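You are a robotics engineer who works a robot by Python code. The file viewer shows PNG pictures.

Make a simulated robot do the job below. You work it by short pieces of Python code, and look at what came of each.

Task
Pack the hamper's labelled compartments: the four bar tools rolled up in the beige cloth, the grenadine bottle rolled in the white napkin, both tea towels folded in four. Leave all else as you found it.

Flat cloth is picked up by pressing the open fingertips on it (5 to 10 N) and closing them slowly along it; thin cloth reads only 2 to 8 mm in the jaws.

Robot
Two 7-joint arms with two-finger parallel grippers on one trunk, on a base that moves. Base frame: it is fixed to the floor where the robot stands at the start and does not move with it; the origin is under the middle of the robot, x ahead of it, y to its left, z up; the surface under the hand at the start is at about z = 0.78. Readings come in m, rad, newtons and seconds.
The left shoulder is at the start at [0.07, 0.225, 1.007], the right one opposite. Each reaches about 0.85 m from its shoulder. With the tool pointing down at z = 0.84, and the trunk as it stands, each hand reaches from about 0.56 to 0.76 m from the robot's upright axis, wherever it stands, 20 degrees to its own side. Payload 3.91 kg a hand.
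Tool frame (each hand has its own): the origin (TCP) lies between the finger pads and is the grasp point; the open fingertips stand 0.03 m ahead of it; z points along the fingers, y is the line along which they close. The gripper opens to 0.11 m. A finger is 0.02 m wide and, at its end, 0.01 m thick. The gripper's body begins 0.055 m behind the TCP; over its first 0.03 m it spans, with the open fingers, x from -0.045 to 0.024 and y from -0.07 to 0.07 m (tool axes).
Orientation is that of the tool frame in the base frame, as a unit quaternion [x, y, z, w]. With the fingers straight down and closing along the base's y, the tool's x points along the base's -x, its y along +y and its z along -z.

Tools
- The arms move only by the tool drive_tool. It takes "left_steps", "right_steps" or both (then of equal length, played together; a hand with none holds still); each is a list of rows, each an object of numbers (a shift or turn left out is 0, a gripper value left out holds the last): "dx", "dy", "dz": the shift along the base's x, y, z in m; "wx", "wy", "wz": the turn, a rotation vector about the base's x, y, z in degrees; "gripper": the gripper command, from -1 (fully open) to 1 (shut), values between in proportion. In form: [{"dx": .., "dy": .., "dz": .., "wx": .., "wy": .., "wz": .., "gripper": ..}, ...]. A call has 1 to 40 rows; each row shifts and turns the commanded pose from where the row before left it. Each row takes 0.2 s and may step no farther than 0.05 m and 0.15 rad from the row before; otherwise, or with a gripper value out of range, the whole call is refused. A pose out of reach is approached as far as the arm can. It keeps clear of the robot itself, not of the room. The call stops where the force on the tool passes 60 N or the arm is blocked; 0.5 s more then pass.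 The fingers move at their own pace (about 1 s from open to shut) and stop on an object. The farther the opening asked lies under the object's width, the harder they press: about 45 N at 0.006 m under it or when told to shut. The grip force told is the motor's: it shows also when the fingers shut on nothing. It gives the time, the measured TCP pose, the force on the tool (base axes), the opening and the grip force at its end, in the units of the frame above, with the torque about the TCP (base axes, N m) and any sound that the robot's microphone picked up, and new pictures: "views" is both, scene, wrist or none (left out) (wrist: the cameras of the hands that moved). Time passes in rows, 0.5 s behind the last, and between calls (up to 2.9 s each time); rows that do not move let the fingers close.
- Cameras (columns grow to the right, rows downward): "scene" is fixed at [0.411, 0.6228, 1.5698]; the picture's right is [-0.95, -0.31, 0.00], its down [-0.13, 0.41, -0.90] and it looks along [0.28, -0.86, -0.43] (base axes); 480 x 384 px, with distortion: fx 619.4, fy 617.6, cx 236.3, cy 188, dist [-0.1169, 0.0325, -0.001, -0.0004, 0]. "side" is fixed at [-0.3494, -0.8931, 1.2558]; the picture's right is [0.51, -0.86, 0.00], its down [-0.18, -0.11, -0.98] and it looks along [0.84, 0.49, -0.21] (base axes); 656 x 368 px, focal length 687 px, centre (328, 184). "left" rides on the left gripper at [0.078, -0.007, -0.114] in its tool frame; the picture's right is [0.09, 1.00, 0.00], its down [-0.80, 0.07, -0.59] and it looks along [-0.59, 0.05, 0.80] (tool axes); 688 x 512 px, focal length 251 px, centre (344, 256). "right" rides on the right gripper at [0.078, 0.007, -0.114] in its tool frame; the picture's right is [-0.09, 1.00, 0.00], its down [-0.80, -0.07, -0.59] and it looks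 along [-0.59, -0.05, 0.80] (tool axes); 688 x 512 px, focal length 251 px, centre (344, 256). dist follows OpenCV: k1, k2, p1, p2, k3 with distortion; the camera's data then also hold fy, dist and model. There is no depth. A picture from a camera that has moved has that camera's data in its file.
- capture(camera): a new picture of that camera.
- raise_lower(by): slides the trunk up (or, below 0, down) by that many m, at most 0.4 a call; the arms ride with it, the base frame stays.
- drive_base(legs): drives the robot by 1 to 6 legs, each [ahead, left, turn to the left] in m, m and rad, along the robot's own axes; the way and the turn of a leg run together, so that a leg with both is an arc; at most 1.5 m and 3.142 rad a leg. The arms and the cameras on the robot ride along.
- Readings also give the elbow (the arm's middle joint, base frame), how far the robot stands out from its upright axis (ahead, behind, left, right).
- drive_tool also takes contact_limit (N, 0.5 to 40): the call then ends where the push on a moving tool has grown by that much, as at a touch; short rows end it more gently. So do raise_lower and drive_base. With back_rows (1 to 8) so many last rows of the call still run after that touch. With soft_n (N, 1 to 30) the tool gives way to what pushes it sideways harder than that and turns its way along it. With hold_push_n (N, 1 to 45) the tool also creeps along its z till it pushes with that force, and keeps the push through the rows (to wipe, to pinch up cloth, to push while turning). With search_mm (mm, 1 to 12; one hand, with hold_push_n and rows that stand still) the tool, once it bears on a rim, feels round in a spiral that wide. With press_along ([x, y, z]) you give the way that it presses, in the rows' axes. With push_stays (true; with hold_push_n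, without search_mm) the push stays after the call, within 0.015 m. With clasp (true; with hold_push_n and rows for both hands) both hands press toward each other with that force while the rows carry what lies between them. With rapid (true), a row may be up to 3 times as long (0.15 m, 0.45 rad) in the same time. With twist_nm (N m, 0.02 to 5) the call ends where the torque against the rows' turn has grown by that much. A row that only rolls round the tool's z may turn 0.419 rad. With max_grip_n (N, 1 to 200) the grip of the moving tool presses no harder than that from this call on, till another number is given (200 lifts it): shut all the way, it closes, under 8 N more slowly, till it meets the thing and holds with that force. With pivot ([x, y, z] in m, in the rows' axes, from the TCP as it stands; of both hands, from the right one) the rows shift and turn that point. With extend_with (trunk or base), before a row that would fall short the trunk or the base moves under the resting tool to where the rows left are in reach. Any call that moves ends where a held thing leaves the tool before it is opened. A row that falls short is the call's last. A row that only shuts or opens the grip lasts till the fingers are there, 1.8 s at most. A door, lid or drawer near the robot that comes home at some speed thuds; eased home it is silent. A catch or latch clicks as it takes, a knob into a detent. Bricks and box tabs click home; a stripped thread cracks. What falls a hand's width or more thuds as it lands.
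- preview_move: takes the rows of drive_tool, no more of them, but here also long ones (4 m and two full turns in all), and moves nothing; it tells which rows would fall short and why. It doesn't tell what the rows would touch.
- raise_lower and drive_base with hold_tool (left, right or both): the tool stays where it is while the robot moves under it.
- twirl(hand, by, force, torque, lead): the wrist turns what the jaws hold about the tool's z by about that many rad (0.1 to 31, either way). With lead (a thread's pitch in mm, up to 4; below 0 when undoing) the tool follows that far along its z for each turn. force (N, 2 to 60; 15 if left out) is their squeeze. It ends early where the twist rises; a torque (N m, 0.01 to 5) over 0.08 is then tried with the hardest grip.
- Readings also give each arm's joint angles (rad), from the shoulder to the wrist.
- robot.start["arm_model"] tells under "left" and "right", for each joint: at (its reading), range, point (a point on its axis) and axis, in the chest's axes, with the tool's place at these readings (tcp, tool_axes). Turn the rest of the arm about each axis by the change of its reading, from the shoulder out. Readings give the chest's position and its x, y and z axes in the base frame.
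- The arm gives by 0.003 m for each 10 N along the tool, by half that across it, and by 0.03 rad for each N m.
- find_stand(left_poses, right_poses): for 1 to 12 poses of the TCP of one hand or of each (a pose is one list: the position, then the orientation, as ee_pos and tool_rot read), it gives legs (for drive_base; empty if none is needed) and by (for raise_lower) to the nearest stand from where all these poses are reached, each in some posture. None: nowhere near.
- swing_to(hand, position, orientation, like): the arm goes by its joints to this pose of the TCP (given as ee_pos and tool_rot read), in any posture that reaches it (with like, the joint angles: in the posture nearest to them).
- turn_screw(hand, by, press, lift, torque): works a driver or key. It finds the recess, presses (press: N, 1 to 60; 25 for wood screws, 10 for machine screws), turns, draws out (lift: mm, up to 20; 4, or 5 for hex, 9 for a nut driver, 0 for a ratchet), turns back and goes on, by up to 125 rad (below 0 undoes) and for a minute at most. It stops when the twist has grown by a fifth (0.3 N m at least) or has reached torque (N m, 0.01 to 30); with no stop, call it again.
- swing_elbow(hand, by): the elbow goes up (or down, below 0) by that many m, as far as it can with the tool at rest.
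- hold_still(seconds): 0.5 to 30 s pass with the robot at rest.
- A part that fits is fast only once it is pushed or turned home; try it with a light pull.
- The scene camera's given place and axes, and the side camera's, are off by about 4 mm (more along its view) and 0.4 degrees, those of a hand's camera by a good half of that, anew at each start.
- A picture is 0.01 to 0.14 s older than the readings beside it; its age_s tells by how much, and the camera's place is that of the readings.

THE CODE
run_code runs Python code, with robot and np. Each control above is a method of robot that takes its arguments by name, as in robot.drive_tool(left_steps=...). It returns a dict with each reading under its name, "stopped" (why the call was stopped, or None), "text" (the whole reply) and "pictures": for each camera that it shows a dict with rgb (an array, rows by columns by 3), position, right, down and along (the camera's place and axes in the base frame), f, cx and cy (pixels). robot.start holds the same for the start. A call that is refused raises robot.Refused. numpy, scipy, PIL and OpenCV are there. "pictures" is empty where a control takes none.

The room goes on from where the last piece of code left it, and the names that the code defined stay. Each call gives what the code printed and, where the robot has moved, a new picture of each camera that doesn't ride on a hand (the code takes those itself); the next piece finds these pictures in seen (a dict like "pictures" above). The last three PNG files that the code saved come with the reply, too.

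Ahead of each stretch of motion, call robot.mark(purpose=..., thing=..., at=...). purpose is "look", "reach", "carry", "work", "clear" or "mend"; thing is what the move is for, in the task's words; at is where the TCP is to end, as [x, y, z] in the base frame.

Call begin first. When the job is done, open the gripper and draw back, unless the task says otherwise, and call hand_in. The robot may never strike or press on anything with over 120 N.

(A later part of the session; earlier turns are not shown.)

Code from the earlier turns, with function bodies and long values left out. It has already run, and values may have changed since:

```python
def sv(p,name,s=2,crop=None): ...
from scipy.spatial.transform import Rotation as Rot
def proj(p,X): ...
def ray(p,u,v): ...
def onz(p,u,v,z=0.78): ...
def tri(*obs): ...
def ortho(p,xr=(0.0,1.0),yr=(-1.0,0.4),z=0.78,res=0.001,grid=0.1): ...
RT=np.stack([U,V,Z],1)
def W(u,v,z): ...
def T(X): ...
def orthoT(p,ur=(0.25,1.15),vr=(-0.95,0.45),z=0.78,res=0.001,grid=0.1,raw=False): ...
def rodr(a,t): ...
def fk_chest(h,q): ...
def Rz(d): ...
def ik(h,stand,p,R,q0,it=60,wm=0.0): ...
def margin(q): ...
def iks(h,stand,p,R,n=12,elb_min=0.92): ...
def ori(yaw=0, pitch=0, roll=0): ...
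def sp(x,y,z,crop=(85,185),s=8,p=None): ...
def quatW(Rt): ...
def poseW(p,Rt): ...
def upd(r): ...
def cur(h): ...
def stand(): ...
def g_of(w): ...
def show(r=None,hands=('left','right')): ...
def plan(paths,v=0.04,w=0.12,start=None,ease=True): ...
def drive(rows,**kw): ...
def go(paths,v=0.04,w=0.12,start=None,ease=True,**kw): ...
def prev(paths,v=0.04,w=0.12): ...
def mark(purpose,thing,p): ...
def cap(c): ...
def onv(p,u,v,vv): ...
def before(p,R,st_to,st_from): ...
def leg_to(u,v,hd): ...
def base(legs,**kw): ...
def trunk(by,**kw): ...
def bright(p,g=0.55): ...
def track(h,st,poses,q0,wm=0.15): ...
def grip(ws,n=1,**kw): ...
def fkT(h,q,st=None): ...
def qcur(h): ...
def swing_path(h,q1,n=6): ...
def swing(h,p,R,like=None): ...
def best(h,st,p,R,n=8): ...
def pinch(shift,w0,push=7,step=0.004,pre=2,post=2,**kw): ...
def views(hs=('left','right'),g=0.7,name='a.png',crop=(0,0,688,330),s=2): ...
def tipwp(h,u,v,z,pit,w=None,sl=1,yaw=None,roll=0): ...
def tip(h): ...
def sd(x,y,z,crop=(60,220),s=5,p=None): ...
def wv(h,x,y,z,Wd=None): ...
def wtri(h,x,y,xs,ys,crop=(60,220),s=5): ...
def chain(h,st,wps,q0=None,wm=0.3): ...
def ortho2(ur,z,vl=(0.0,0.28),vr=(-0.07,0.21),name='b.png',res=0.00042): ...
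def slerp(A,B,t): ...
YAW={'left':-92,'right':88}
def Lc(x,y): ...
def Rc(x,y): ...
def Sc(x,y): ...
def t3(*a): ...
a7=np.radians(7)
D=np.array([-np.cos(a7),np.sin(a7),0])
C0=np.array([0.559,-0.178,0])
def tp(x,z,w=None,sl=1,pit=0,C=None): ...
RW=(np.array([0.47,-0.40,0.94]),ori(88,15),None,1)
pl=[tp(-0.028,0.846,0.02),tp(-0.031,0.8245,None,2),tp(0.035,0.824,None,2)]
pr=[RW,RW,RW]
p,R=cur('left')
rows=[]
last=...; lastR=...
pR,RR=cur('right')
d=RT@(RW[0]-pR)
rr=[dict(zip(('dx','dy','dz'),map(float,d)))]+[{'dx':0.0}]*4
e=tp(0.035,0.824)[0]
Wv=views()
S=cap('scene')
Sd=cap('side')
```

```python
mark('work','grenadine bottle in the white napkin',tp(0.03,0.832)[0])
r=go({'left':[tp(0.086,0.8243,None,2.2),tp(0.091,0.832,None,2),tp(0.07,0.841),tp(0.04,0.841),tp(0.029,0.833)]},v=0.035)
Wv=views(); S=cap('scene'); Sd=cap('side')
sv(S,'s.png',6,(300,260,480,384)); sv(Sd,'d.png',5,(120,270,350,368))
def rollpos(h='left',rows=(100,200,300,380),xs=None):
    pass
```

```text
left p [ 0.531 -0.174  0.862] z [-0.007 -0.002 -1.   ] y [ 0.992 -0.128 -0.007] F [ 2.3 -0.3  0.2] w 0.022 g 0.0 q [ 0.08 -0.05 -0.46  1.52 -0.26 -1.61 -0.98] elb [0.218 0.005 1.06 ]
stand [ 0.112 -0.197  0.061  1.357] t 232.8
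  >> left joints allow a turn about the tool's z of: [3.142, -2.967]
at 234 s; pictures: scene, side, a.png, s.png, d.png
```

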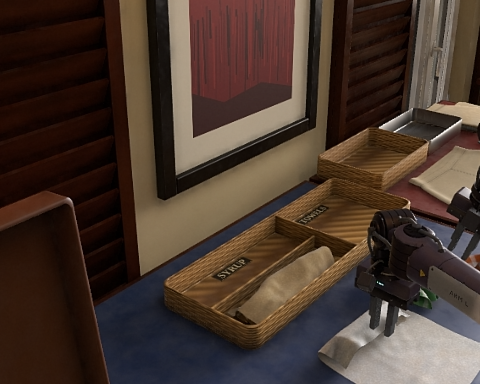

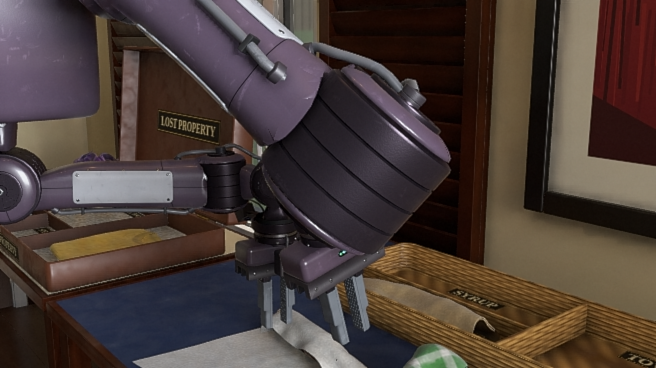

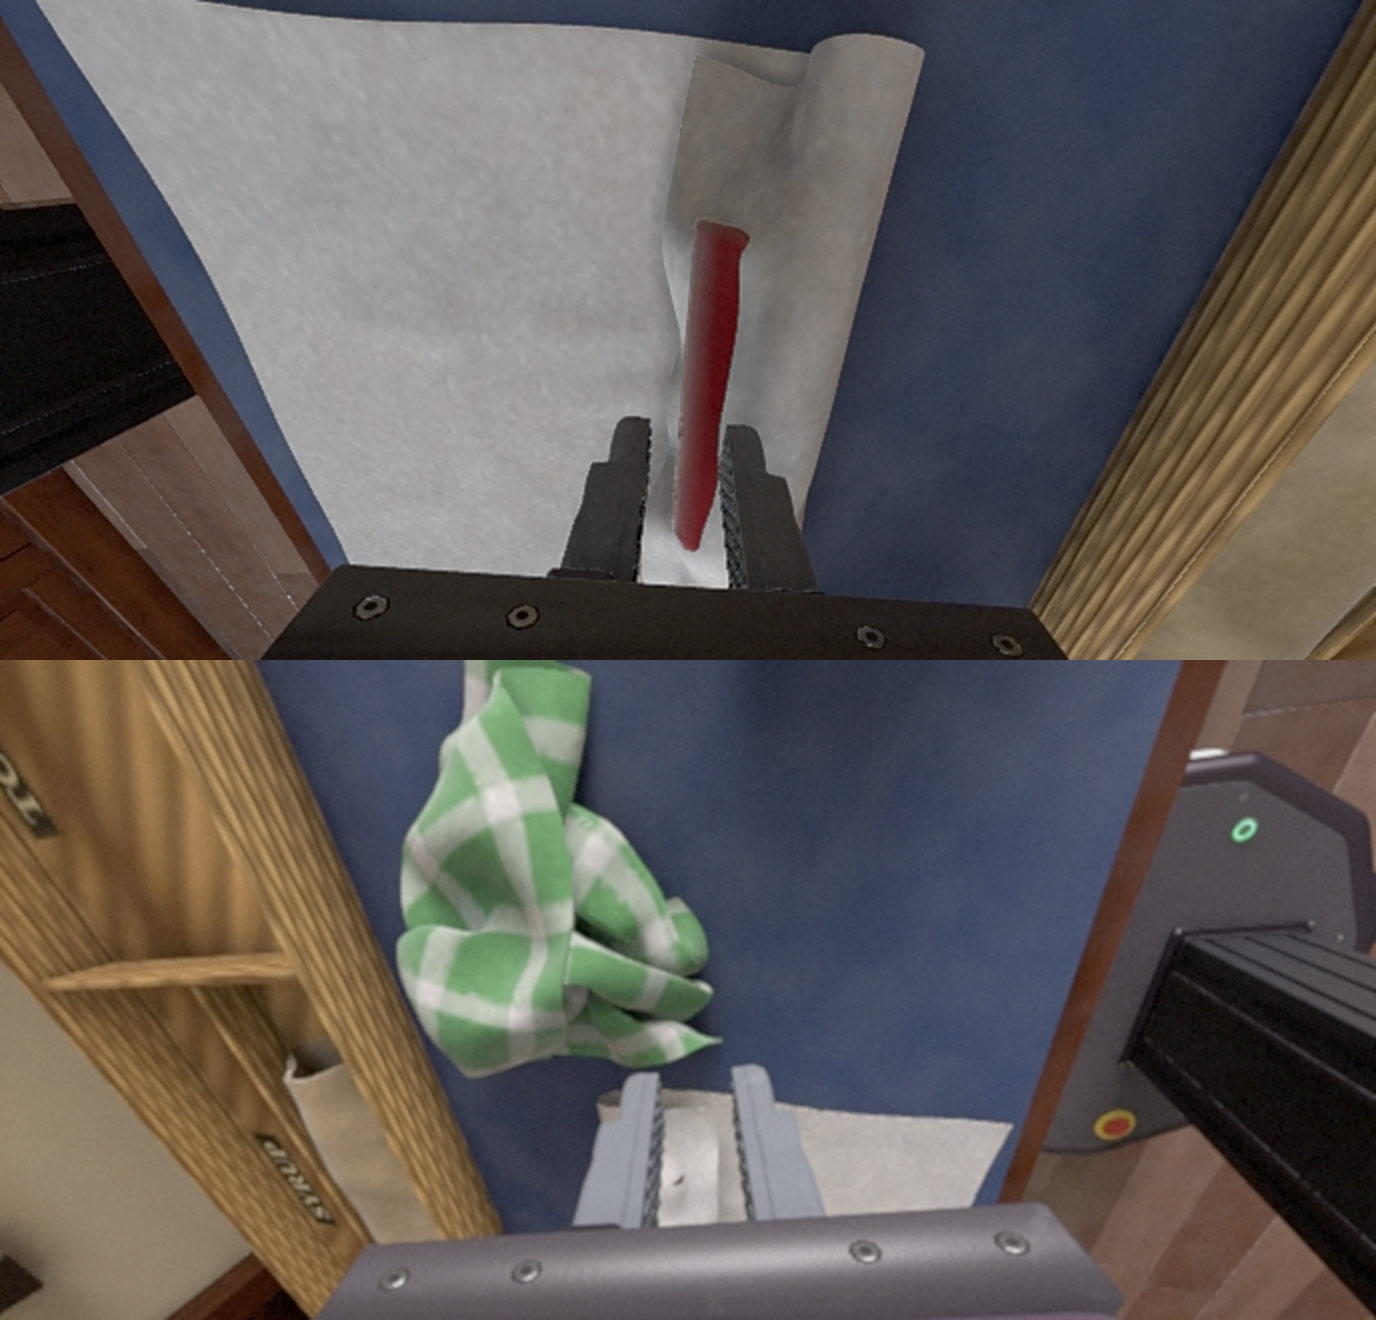

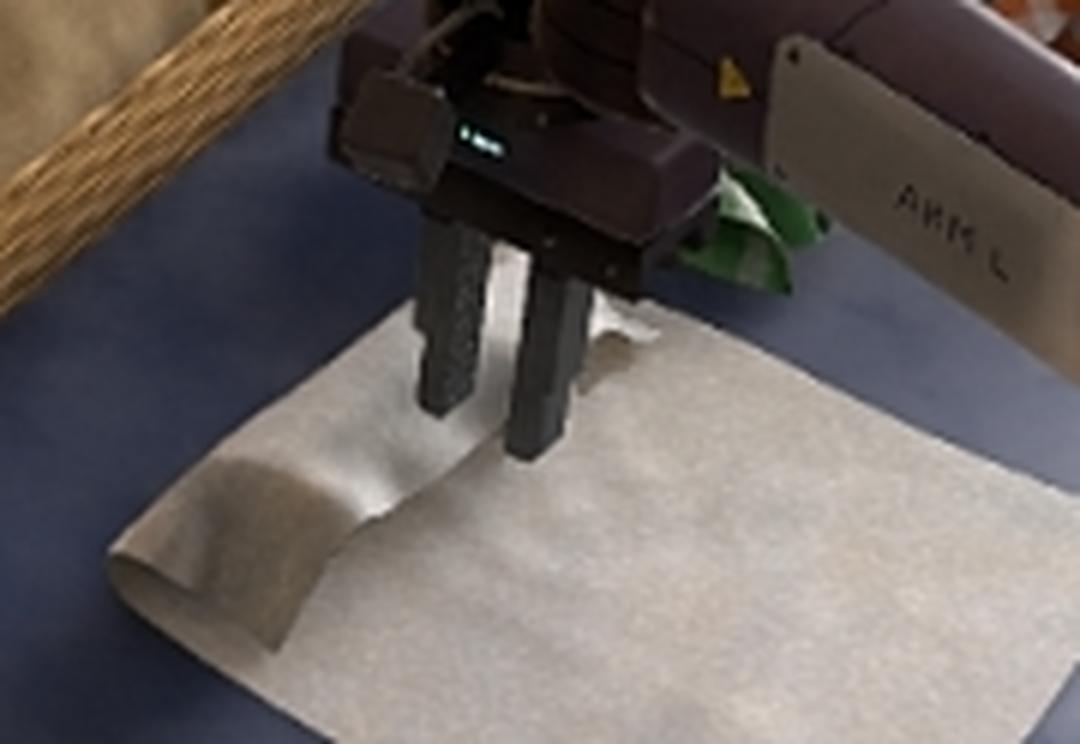

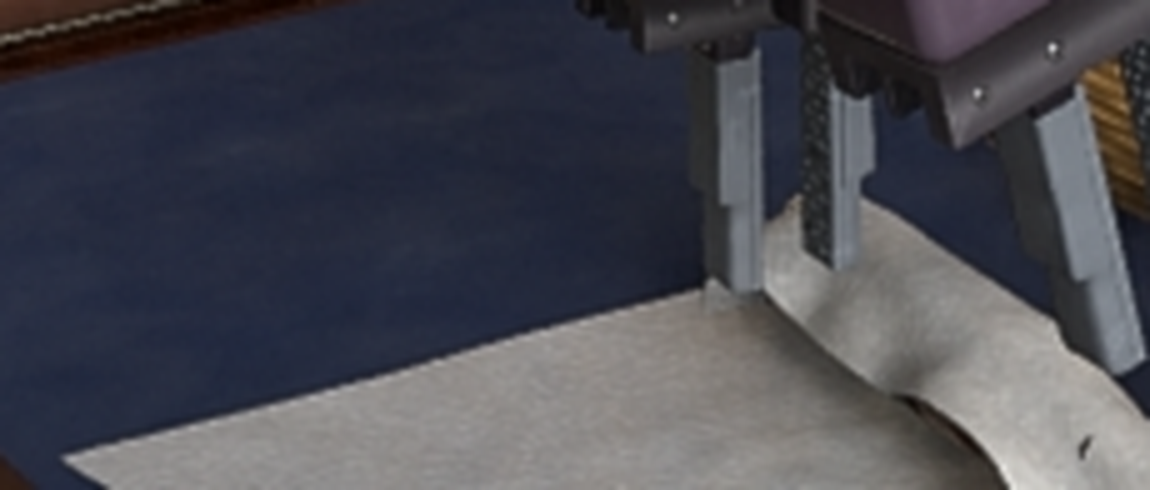

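```python
Wv0=Wv
Wv=views(); S=cap('scene'); Sd=cap('side')
sv(S,'s.png',6,(300,260,480,384)); sv(Sd,'d.png',5,(120,270,350,368))
print(Wv['left'].keys(),Wv['left'].get('age_s'),Wv0['left'].get('age_s'))
```

```text
dict_keys(['position', 'right', 'down', 'along', 'f', 'cx', 'cy', 'age_s', 'rgb']) 0.113 0.127
at 234 s; pictures: a.png, s.png, d.png
```

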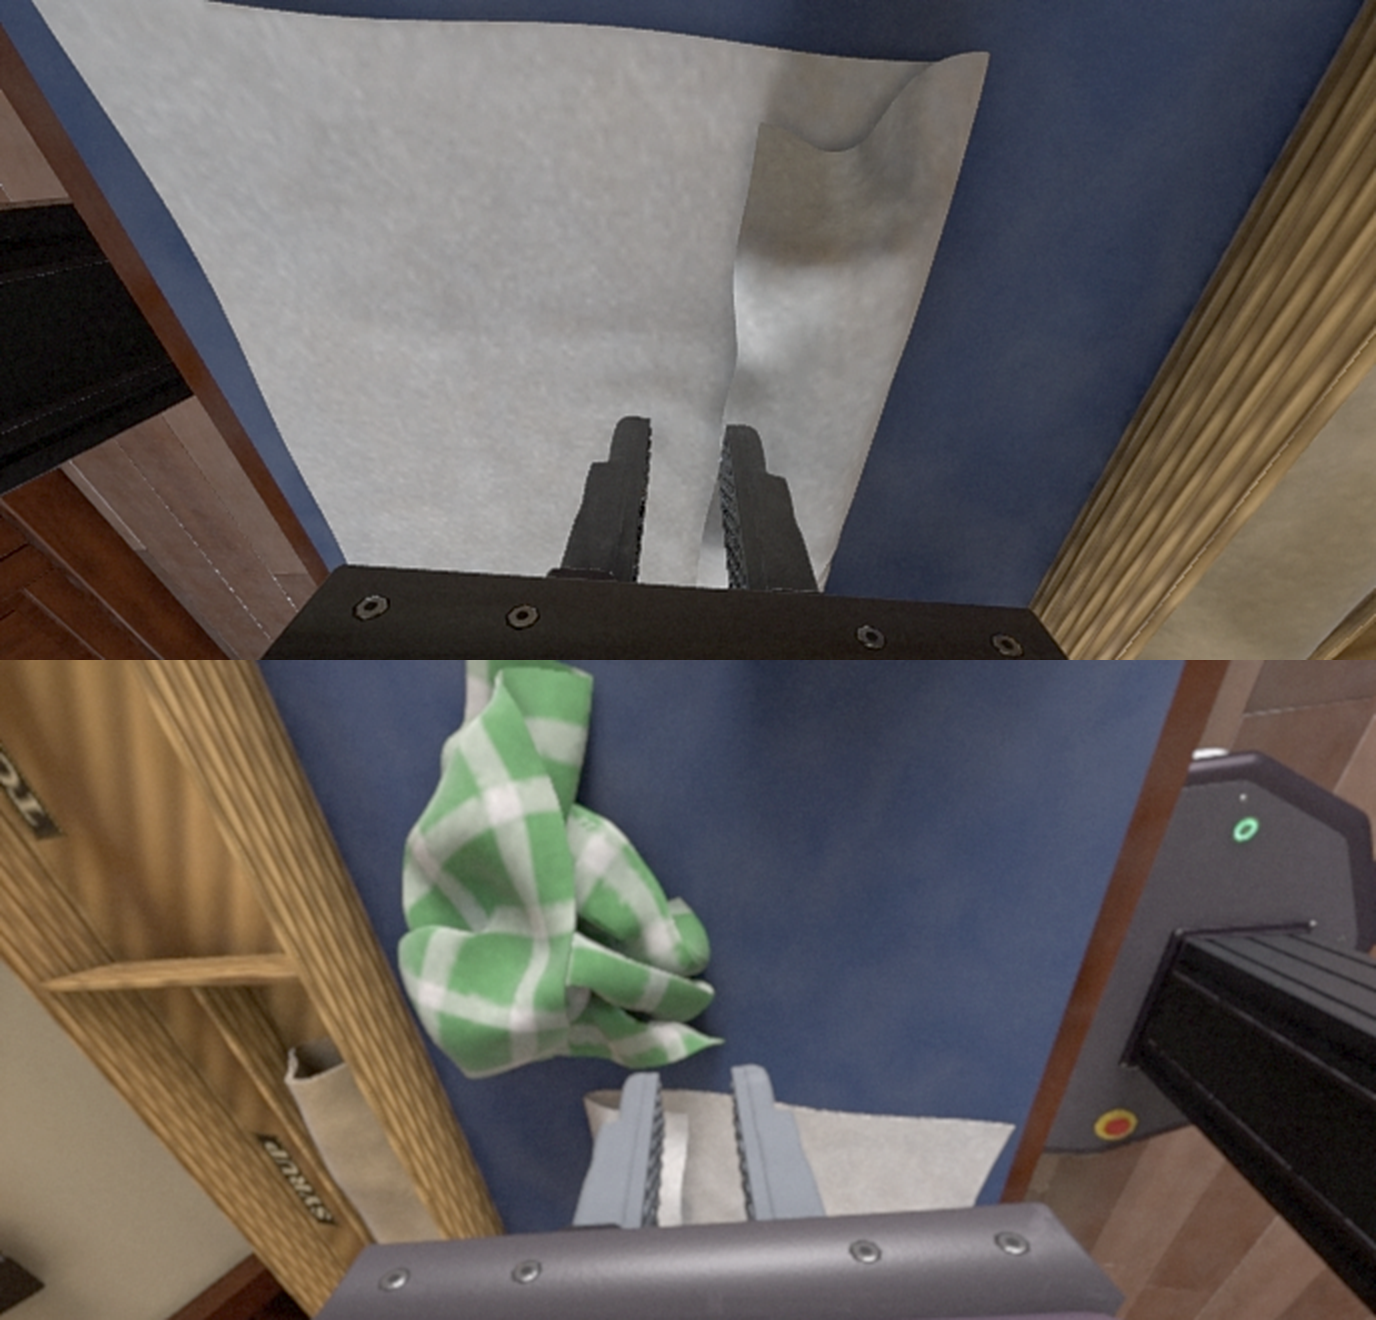

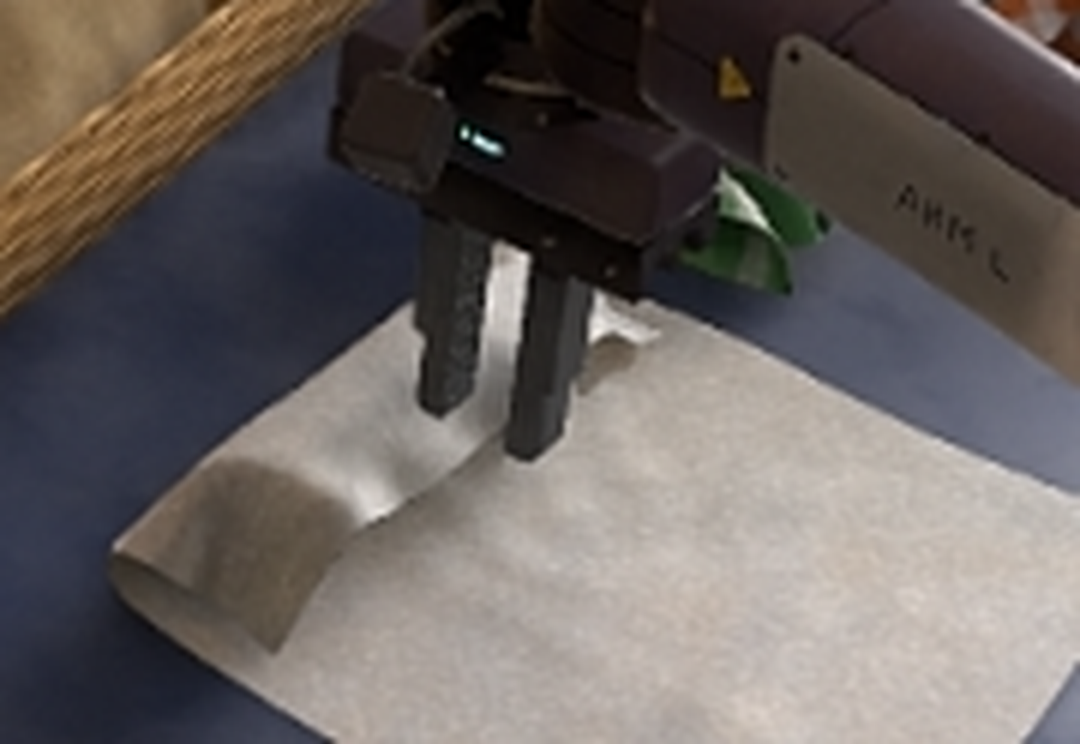

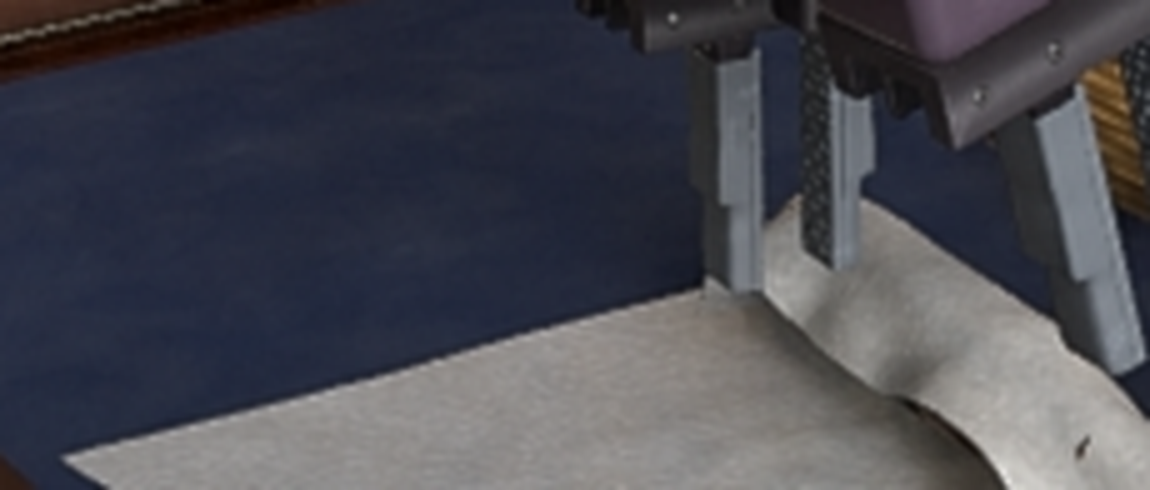

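```python
E=np.array([np.sin(a7),np.cos(a7),0])
cam=T(Wv['left']['position']); print('cam',cam)
for x,y in ((985,55),(935,240),(900,350),(860,475),(835,550)):
    P=wv('left',x,y,0.803); d=P-cam; ang=np.arctan2(-(d@D),-d[2]); print('far',P.round(3),'x centre',round((P-C0)@D+0.0235/np.cos(ang),4),'s',round((P-C0)@E,3))
for x,y in ((760,125),(735,270),(737,350),(715,490),(700,570)):
    P=wv('left',x,y,0.797); print('edge',P.round(3),round((P-C0)@D,4),'s',round((P-C0)@E,3))
def lean_wp(h,x,z,lean,s,w=None,sl=1):
    sg=1 if h=='left' else -1
    R=Rz(-7)@ori(-90*sg,0,-lean*sg)
    edge=C0+x*D+sg*s*E+np.array([0,0,z])      # lowest edge of the fingertips
    tipc=edge-0.01*R[:,0]
    return (tipc-0.03*R[:,2],R,w,sl)
def longrows(seq):
    out={}
    for h,wps in seq.items():
        last,lastR=cur(h); rows=[]
        for wp in wps:
            d=RT@(wp[0]-last); rv=RT@Rot.from_matrix(wp[1]@lastR.T).as_rotvec(); last=wp[0]; lastR=wp[1]
            rows.append(dict(zip(('dx','dy','dz','wx','wy','wz'),map(float,np.r_[d,np.degrees(rv)]))))
        out[h+'_steps']=rows
    return out
print(lean_wp('left',0,0.82,25,0.035)[1][:,0],lean_wp('right',0,0.82,25,0.035)[1][:,0])
for lean in (20,25,30):
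    Lq=[(-0.02,0.85),(-0.055,0.812),(0.07,0.825),(0.07,0.845),(0.075,0.812),(0.2,0.826)]
    Rq=[(-0.06,0.87),(-0.06,0.85),(0.01,0.812),(0.07,0.826),(0.135,0.826),(0.14,0.812)]
    print(lean,robot.preview_move(**longrows({'left':[lean_wp('left',x,z,lean,0.035) for x,z in Lq],'right':[lean_wp('right',x,z,lean,0.035) for x,z in Rq]}))['text'])
```

```text
cam [ 0.535 -0.096  0.977]
far [ 0.611 -0.082  0.803] x centre -0.0142 s 0.101
far [ 0.609 -0.124  0.803] x centre -0.0171 s 0.059
far [ 0.605 -0.158  0.803] x centre -0.0177 s 0.025
far [ 0.6   -0.209  0.803] x centre -0.0186 s -0.026
far [ 0.595 -0.249  0.803] x centre -0.0188 s -0.067
edge [ 0.554 -0.094  0.797] 0.0147 s 0.083
edge [ 0.548 -0.131  0.797] 0.0166 s 0.045
edge [ 0.549 -0.158  0.797] 0.0122 s 0.019
edge [ 0.541 -0.219  0.797] 0.0131 s -0.042
edge [ 0.533 -0.265  0.797] 0.0149 s -0.09
[ 0.11   0.9   -0.423] [-0.11  -0.9   -0.423]
20 left hand would fall short: row 1, 3, 4, 5, 6 (row 1: the arm would meet the robot's body; short by 0.016 m and 0.087 rad; another posture of the arm reaches the last pose; with extend_with the robot looks for a place from which the rows are in reach)
25 left hand would fall short: row 1, 3, 4, 5, 6 (row 1: the arm would meet the robot's body; short by 0.024 m and 0.157 rad; another posture of the arm reaches the last pose; with extend_with the robot looks for a place from which the rows are in reach)
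30 left hand would fall short: row 1, 3, 4, 5, 6 (row 1: the arm would meet the robot's body; short by 0.031 m and 0.244 rad; another posture of the arm reaches the last pose; with extend_with the robot looks for a place from which the rows are in reach)
at 234 s; pictures: scene, side
```

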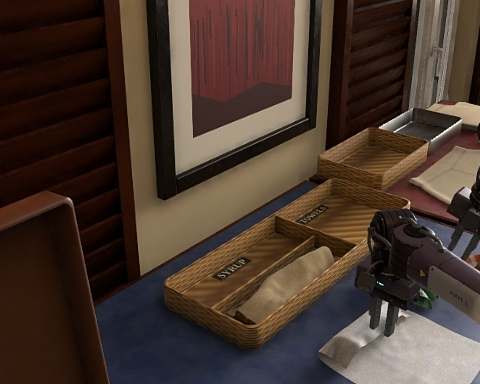

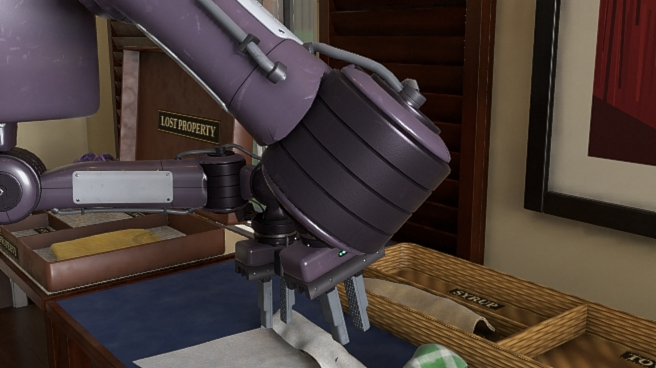

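```python
Lq=[(-0.02,0.85),(-0.065,0.812),(0.05,0.825),(0.05,0.845),(0.06,0.812),(0.19,0.826)]
Rq=[(-0.06,0.87),(-0.06,0.85),(0.0,0.812),(0.05,0.826),(0.12,0.826),(0.125,0.812)]
for lean in (5,10,15,20,25):
    print('L only',lean,robot.preview_move(**longrows({'left':[lean_wp('left',x,z,lean,0.035) for x,z in Lq]}))['text'][:200])
for ll,lr,sl_,sr in ((0,35,0.035,0.035),(5,35,0.035,0.035),(10,30,0.04,0.04),(0,30,0.045,0.04),(10,35,0.035,0.035)):
    print(ll,lr,sl_,sr,robot.preview_move(**longrows({'left':[lean_wp('left',x,z,ll,sl_) for x,z in Lq],'right':[lean_wp('right',x,z,lr,sr) for x,z in Rq]}))['text'][:260])
am=robot.start['arm_model']['left']
print([ (j['range']) for j in (am['joints'] if 'joints' in am else am) ] if not isinstance(am,dict) or 'joints' in am else am.keys())
```

```text
L only 5 every row is in reach
L only 10 left hand would fall short: row 4 (row 4: the arm would meet the robot's body; short by 0.016 m and 0.0 rad; another posture of the arm reaches the last pose; with extend_with the robot looks for a pl
L only 15 left hand would fall short: row 4 (row 4: the arm would meet the robot's body; short by 0.02 m and 0.0 rad; another posture of the arm reaches the last pose; with extend_with the robot looks for a pla
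L only 20 left hand would fall short: row 1, 3, 4, 6 (row 1: the arm would meet the robot's body; short by 0.016 m and 0.087 rad; another posture of the arm reaches the last pose; with extend_with the robot loo
L only 25 left hand would fall short: row 1, 3, 4, 5, 6 (row 1: the arm would meet the robot's body; short by 0.025 m and 0.157 rad; another posture of the arm reaches the last pose; with extend_with the robot 
0 35 0.035 0.035 every row is in reach
5 35 0.035 0.035 every row is in reach
10 30 0.04 0.04 left hand would fall short: row 4 (row 4: the arm would meet the robot's body; short by 0.016 m and 0.0 rad; another posture of the arm reaches the last pose; with extend_with the robot looks for a place from which the rows are in reach)
0 30 0.045 0.04 every row is in reach
10 35 0.035 0.035 left hand would fall short: row 4 (row 4: the arm would meet the robot's body; short by 0.016 m and 0.0 rad; another posture of the arm reaches the last pose; with extend_with the robot looks for a place from which the rows are in reach)
dict_keys(['at', 'range', 'point', 'axis', 'slides', 'tcp', 'tool_axes'])
at 234 s; pictures: scene, side
```

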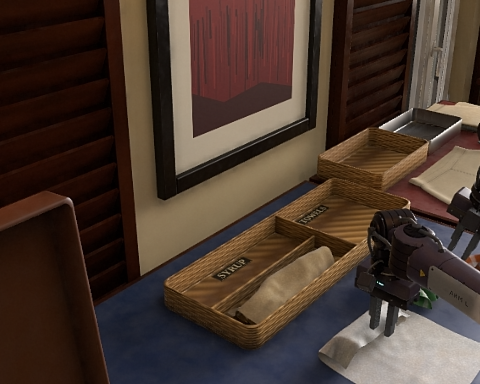

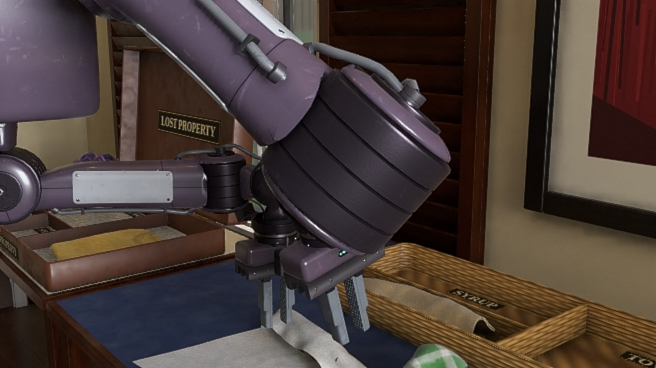

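```python
LS={'left':(0,0.047),'right':(33,0.038)}
def hw(h,x,z,w=None,sl=1): return lean_wp(h,x,z,LS[h][0],LS[h][1],w,sl)
def stroke(x0,zt,th0=-85,R=0.024,r=0.023,end_rel=-0.015):
    pts=[]; zc=zt+0.002-R
    for th in np.radians(np.linspace(th0,0,5)):
        xc=x0+r*(th-np.radians(th0)); dl=0.002*np.clip(1+th/np.radians(60),0,1)*1.0
        pts.append((xc+R*np.sin(th)-0.021,zc+R*np.cos(th)-min(0.002,dl*1.6)))
    tr=0.021-end_rel
    pts+= [(pts[-1][0]+tr,zt),(pts[-1][0]+2*tr,zt)]
    return pts,xc+tr
pts,x1=stroke(-0.017,0.8243); print(np.round(pts,4),x1)
pl=[hw('left',0.005,0.847),hw('left',-0.05,0.845),hw('left',pts[0][0]-0.006,0.825),hw('left',pts[0][0]-0.003,pts[0][1],None,1.5)]+[hw('left',x,z,None,2.6) for x,z in pts[1:]]
p0,R0=cur('right'); e=hw('right',0.0,0.852); n=len(pl)
fr=[0.05,0.15,0.22,0.3,0.4,0.5,0.6,0.72,0.88,1.0]
pr=[(p0+(e[0]-p0)*f,slerp(R0,e[1],f),None,1) for f in fr]
r=prev({'left':pl,'right':pr},v=0.035)
if 'every row' in r['text']:
    mark('mend','grenadine bottle in the white napkin',pl[-1][0])
    r=go({'left':pl,'right':pr},v=0.035)
    Wv=views(); S=cap('scene'); Sd=cap('side')
    sv(S,'s.png',6,(300,260,480,384)); sv(Sd,'d.png',5,(120,270,350,368))
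```

```text
[[-0.062  0.804]
 [-0.051  0.813]
 [-0.037  0.819]
 [-0.021  0.823]
 [-0.004  0.824]
 [ 0.032  0.824]
 [ 0.068  0.824]] 0.053121186876489146
rows 17
every row is in reach
left p [ 0.496 -0.133  0.855] z [ 0.002  0.003 -1.   ] y [ 0.993 -0.116  0.002] F [ 1.9 -0.8  2.4] w 0.022 g 0.0 q [-0.07  0.03 -0.41  1.68 -0.3  -1.6  -0.98] elb [0.174 0.03  1.056]
right p [ 0.555 -0.223  0.883] z [ 0.064  0.54  -0.84 ] y [-0.993  0.122  0.002] F [-2.1  0.2 -0.1] w 0.022 g 0.1 q [ 0.49  0.51 -0.86  1.5  -1.06 -0.39  0.47] elb [ 0.318 -0.554  1.126]
stand [ 0.112 -0.196  0.061  1.357] t 237.8
  >> left joints allow a turn about the tool's z of: [2.967, -5.411] | right joints allow a turn about the tool's z of: [3.142, -4.363]
at 238 s; pictures: scene, side, a.png, s.png, d.png
```

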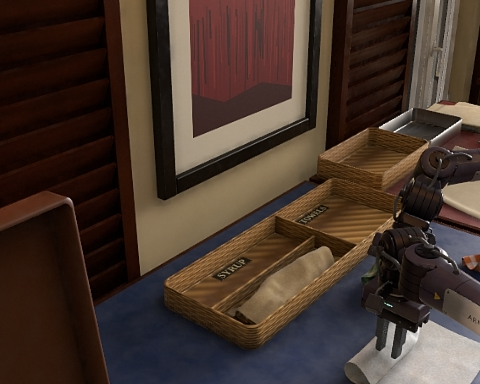

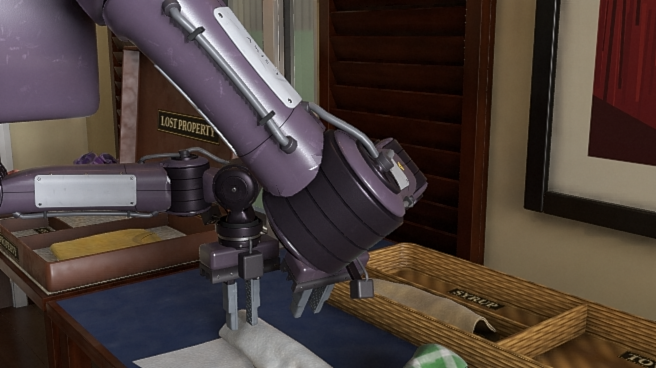

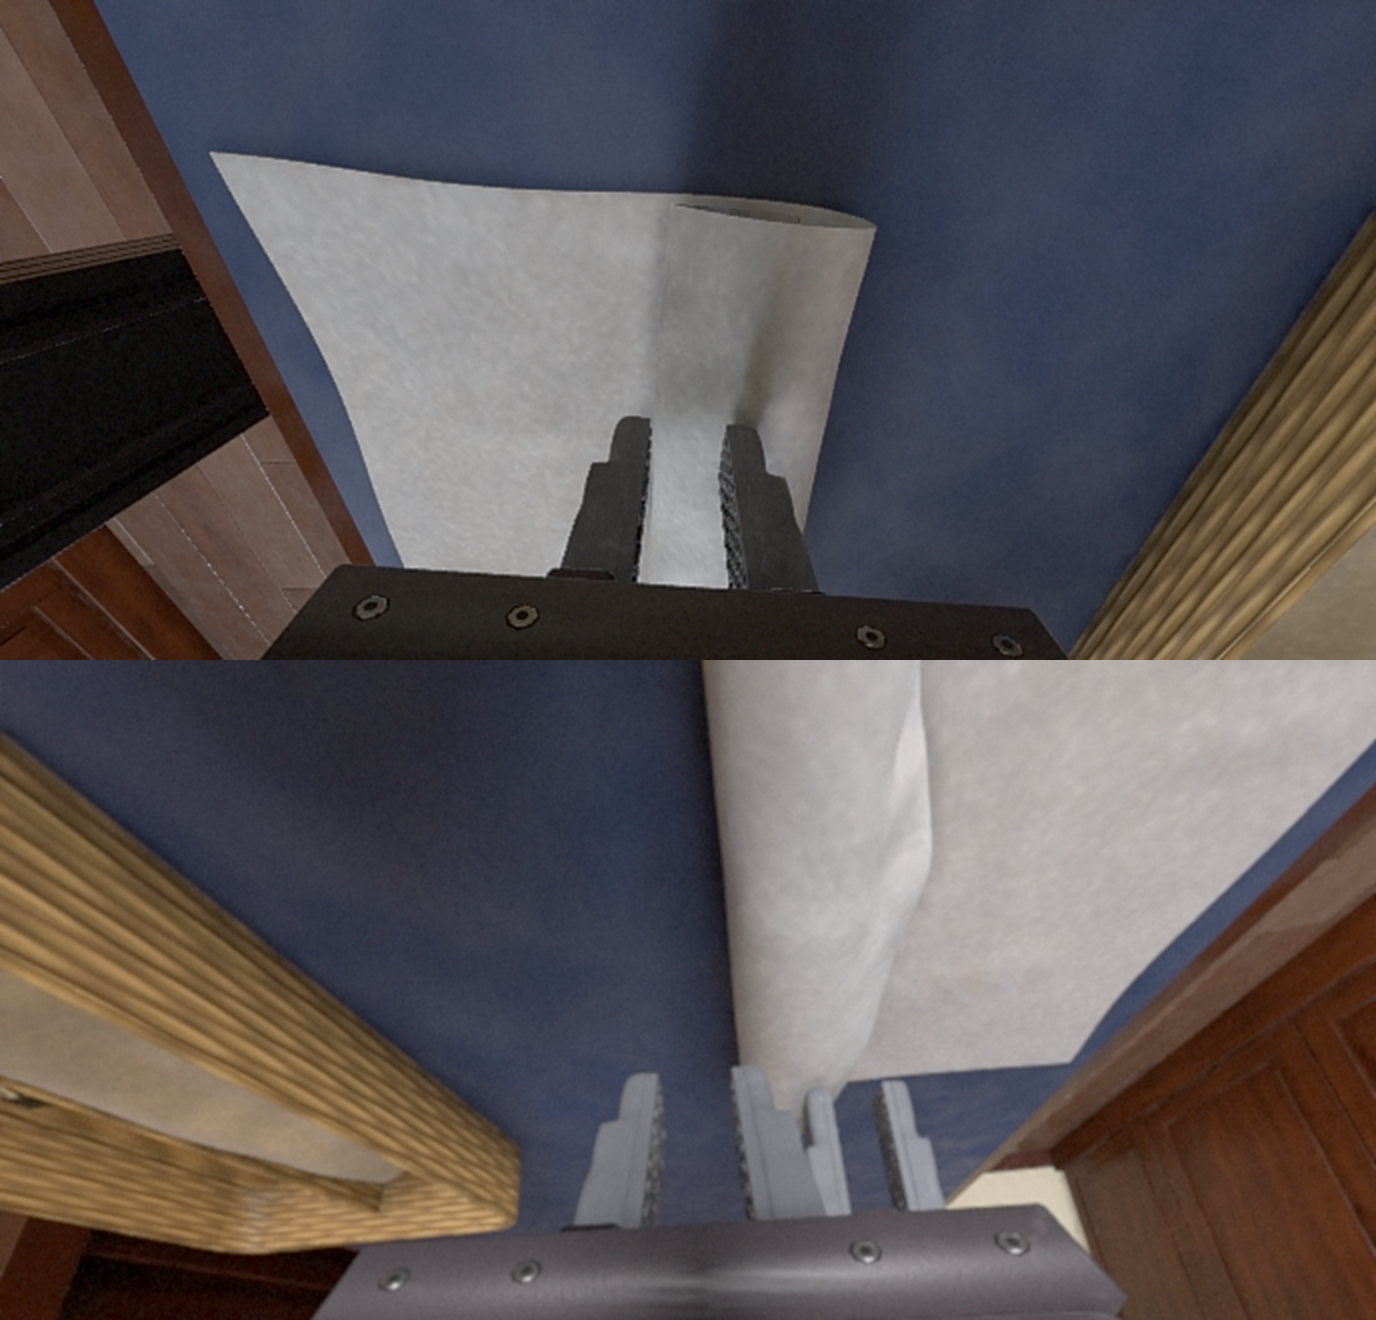

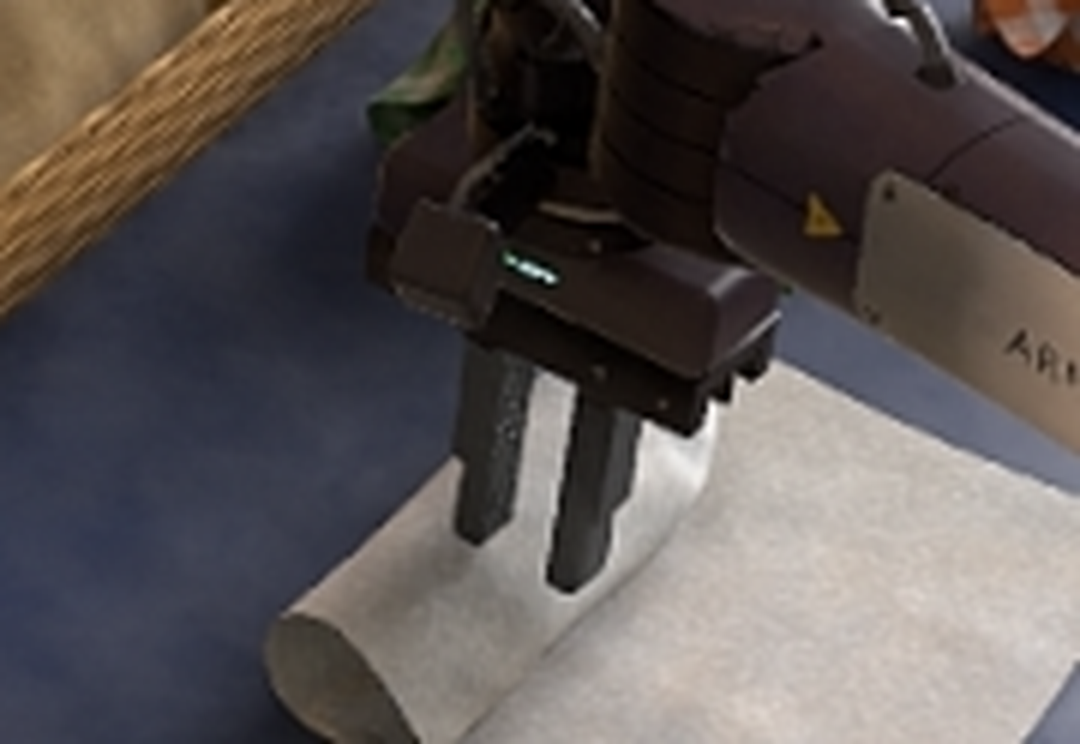

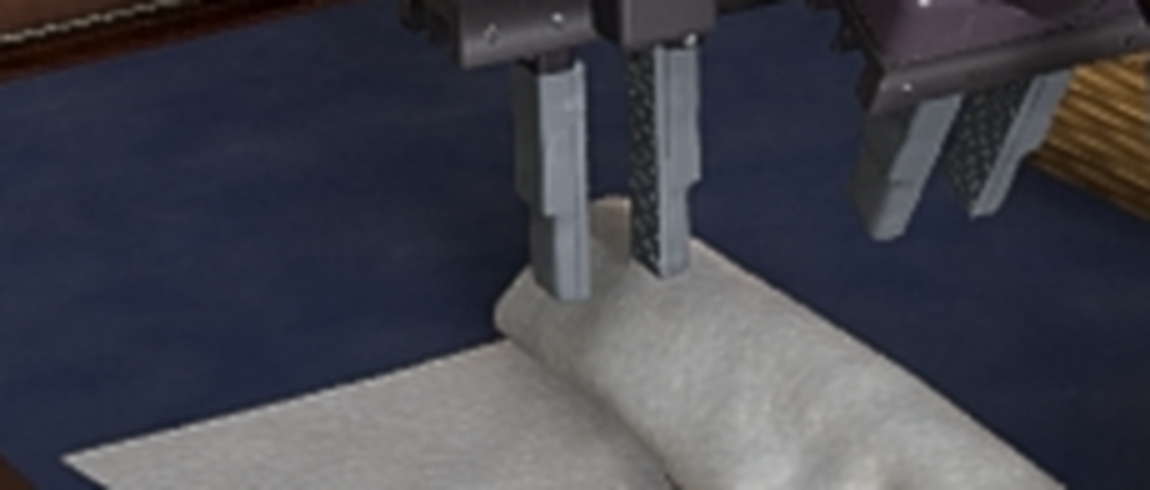

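```python
def sil(h,pts,side=1,zc=0.8045,R=0.024):
    cam=T(Wv[h]['position'])
    for x,y in pts:
        P=wv(h,x,y,zc); d=P-cam; ang=np.arctan2(-(d@D),-d[2]); print(h,'far' if side>0 else 'near',P.round(3),'x centre',round((P-C0)@D+side*R/np.cos(ang),4),'s',round((P-C0)@E,3))
sil('left',((875,230),(850,320),(835,390),(805,530)))
sil('left',((672,205),(660,320),(650,450),(642,560)),-1)
sil('right',((703,662),(715,770),(725,880),(738,1050)))
sil('right',((920,665),(930,850),(895,940),(870,1030)),-1)
```

```text
left far [ 0.553 -0.078  0.804] x centre 0.0439 s 0.099
left far [ 0.55  -0.103  0.804] x centre 0.0439 s 0.074
left far [ 0.548 -0.126  0.804] x centre 0.0425 s 0.05
left far [ 0.544 -0.188  0.804] x centre 0.0388 s -0.012
left near [ 0.494 -0.07   0.804] x centre 0.0537 s 0.1
left near [ 0.489 -0.101  0.804] x centre 0.0552 s 0.068
left near [ 0.482 -0.148  0.804] x centre 0.0561 s 0.02
left near [ 0.474 -0.203  0.804] x centre 0.057 s -0.035
right far [ 0.535 -0.29   0.804] x centre 0.0338 s -0.114
right far [ 0.536 -0.269  0.804] x centre 0.0357 s -0.094
right far [ 0.537 -0.24   0.804] x centre 0.038 s -0.064
right far [ 0.543 -0.152  0.804] x centre 0.0437 s 0.024
right near [ 0.492 -0.279  0.804] x centre 0.0288 s -0.109
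right near [ 0.479 -0.235  0.804] x centre 0.0452 s -0.067
right near [ 0.483 -0.203  0.804] x centre 0.0454 s -0.034
right near [ 0.484 -0.152  0.804] x centre 0.0499 s 0.017
at 238 s; pictures: none, as the robot has not moved
```

```python
pts,x2=stroke(0.040,0.8248,end_rel=-0.013); print(np.round(pts,4),x2)
pr=[hw('right',-0.011,0.83),hw('right',pts[0][0]-0.004,pts[0][1]+0.002,None,1.5),hw('right',pts[0][0],pts[0][1],None,4)]+[hw('right',x,z,None,2.6) for x,z in pts[1:]]
pl=[hw('left',0.068,0.8243),hw('left',0.068,0.8243),hw('left',0.068,0.8275),hw('left',0.068,0.838),hw('left',0.068,0.846)]+[hw('left',0.068-0.002*k,0.85) for k in range(1,5)]
r=prev({'left':pl,'right':pr},v=0.035)
if 'every row' in r['text']:
    mark('work','grenadine bottle in the white napkin',pr[-1][0])
    r=go({'left':pl,'right':pr},v=0.035)
    Wv=views(); S=cap('scene'); Sd=cap('side')
    sv(S,'s.png',6,(300,260,480,384)); sv(Sd,'d.png',5,(100,270,330,368))
```

```text
[[-0.005  0.805]
 [ 0.006  0.813]
 [ 0.02   0.82 ]
 [ 0.036  0.823]
 [ 0.053  0.825]
 [ 0.087  0.825]
 [ 0.121  0.825]] 0.10812118687648914
rows 14
every row is in reach
left p [ 0.504 -0.134  0.88 ] z [-0.004 -0.002 -1.   ] y [ 0.992 -0.126 -0.004] F [ 2.2  0.2 -1.2] w 0.022 g 0.1 q [-0.06 -0.01 -0.38  1.71 -0.32 -1.67 -1.01] elb [0.179 0.018 1.056]
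right p [ 0.433 -0.208  0.856] z [ 0.064  0.54  -0.84 ] y [-0.993  0.122  0.002] F [-1.4  0.1  0.1] w 0.022 g 0.0 q [ 0.21  0.64 -0.94  1.8  -0.83 -0.52  0.44] elb [ 0.243 -0.586  1.114]
stand [ 0.112 -0.196  0.061  1.357] t 241.1
  >> left joints allow a turn about the tool's z of: [2.094, -0.873] | right joints allow a turn about the tool's z of: [3.316, -4.189]
at 241 s; pictures: scene, side, a.png, s.png, d.png
```

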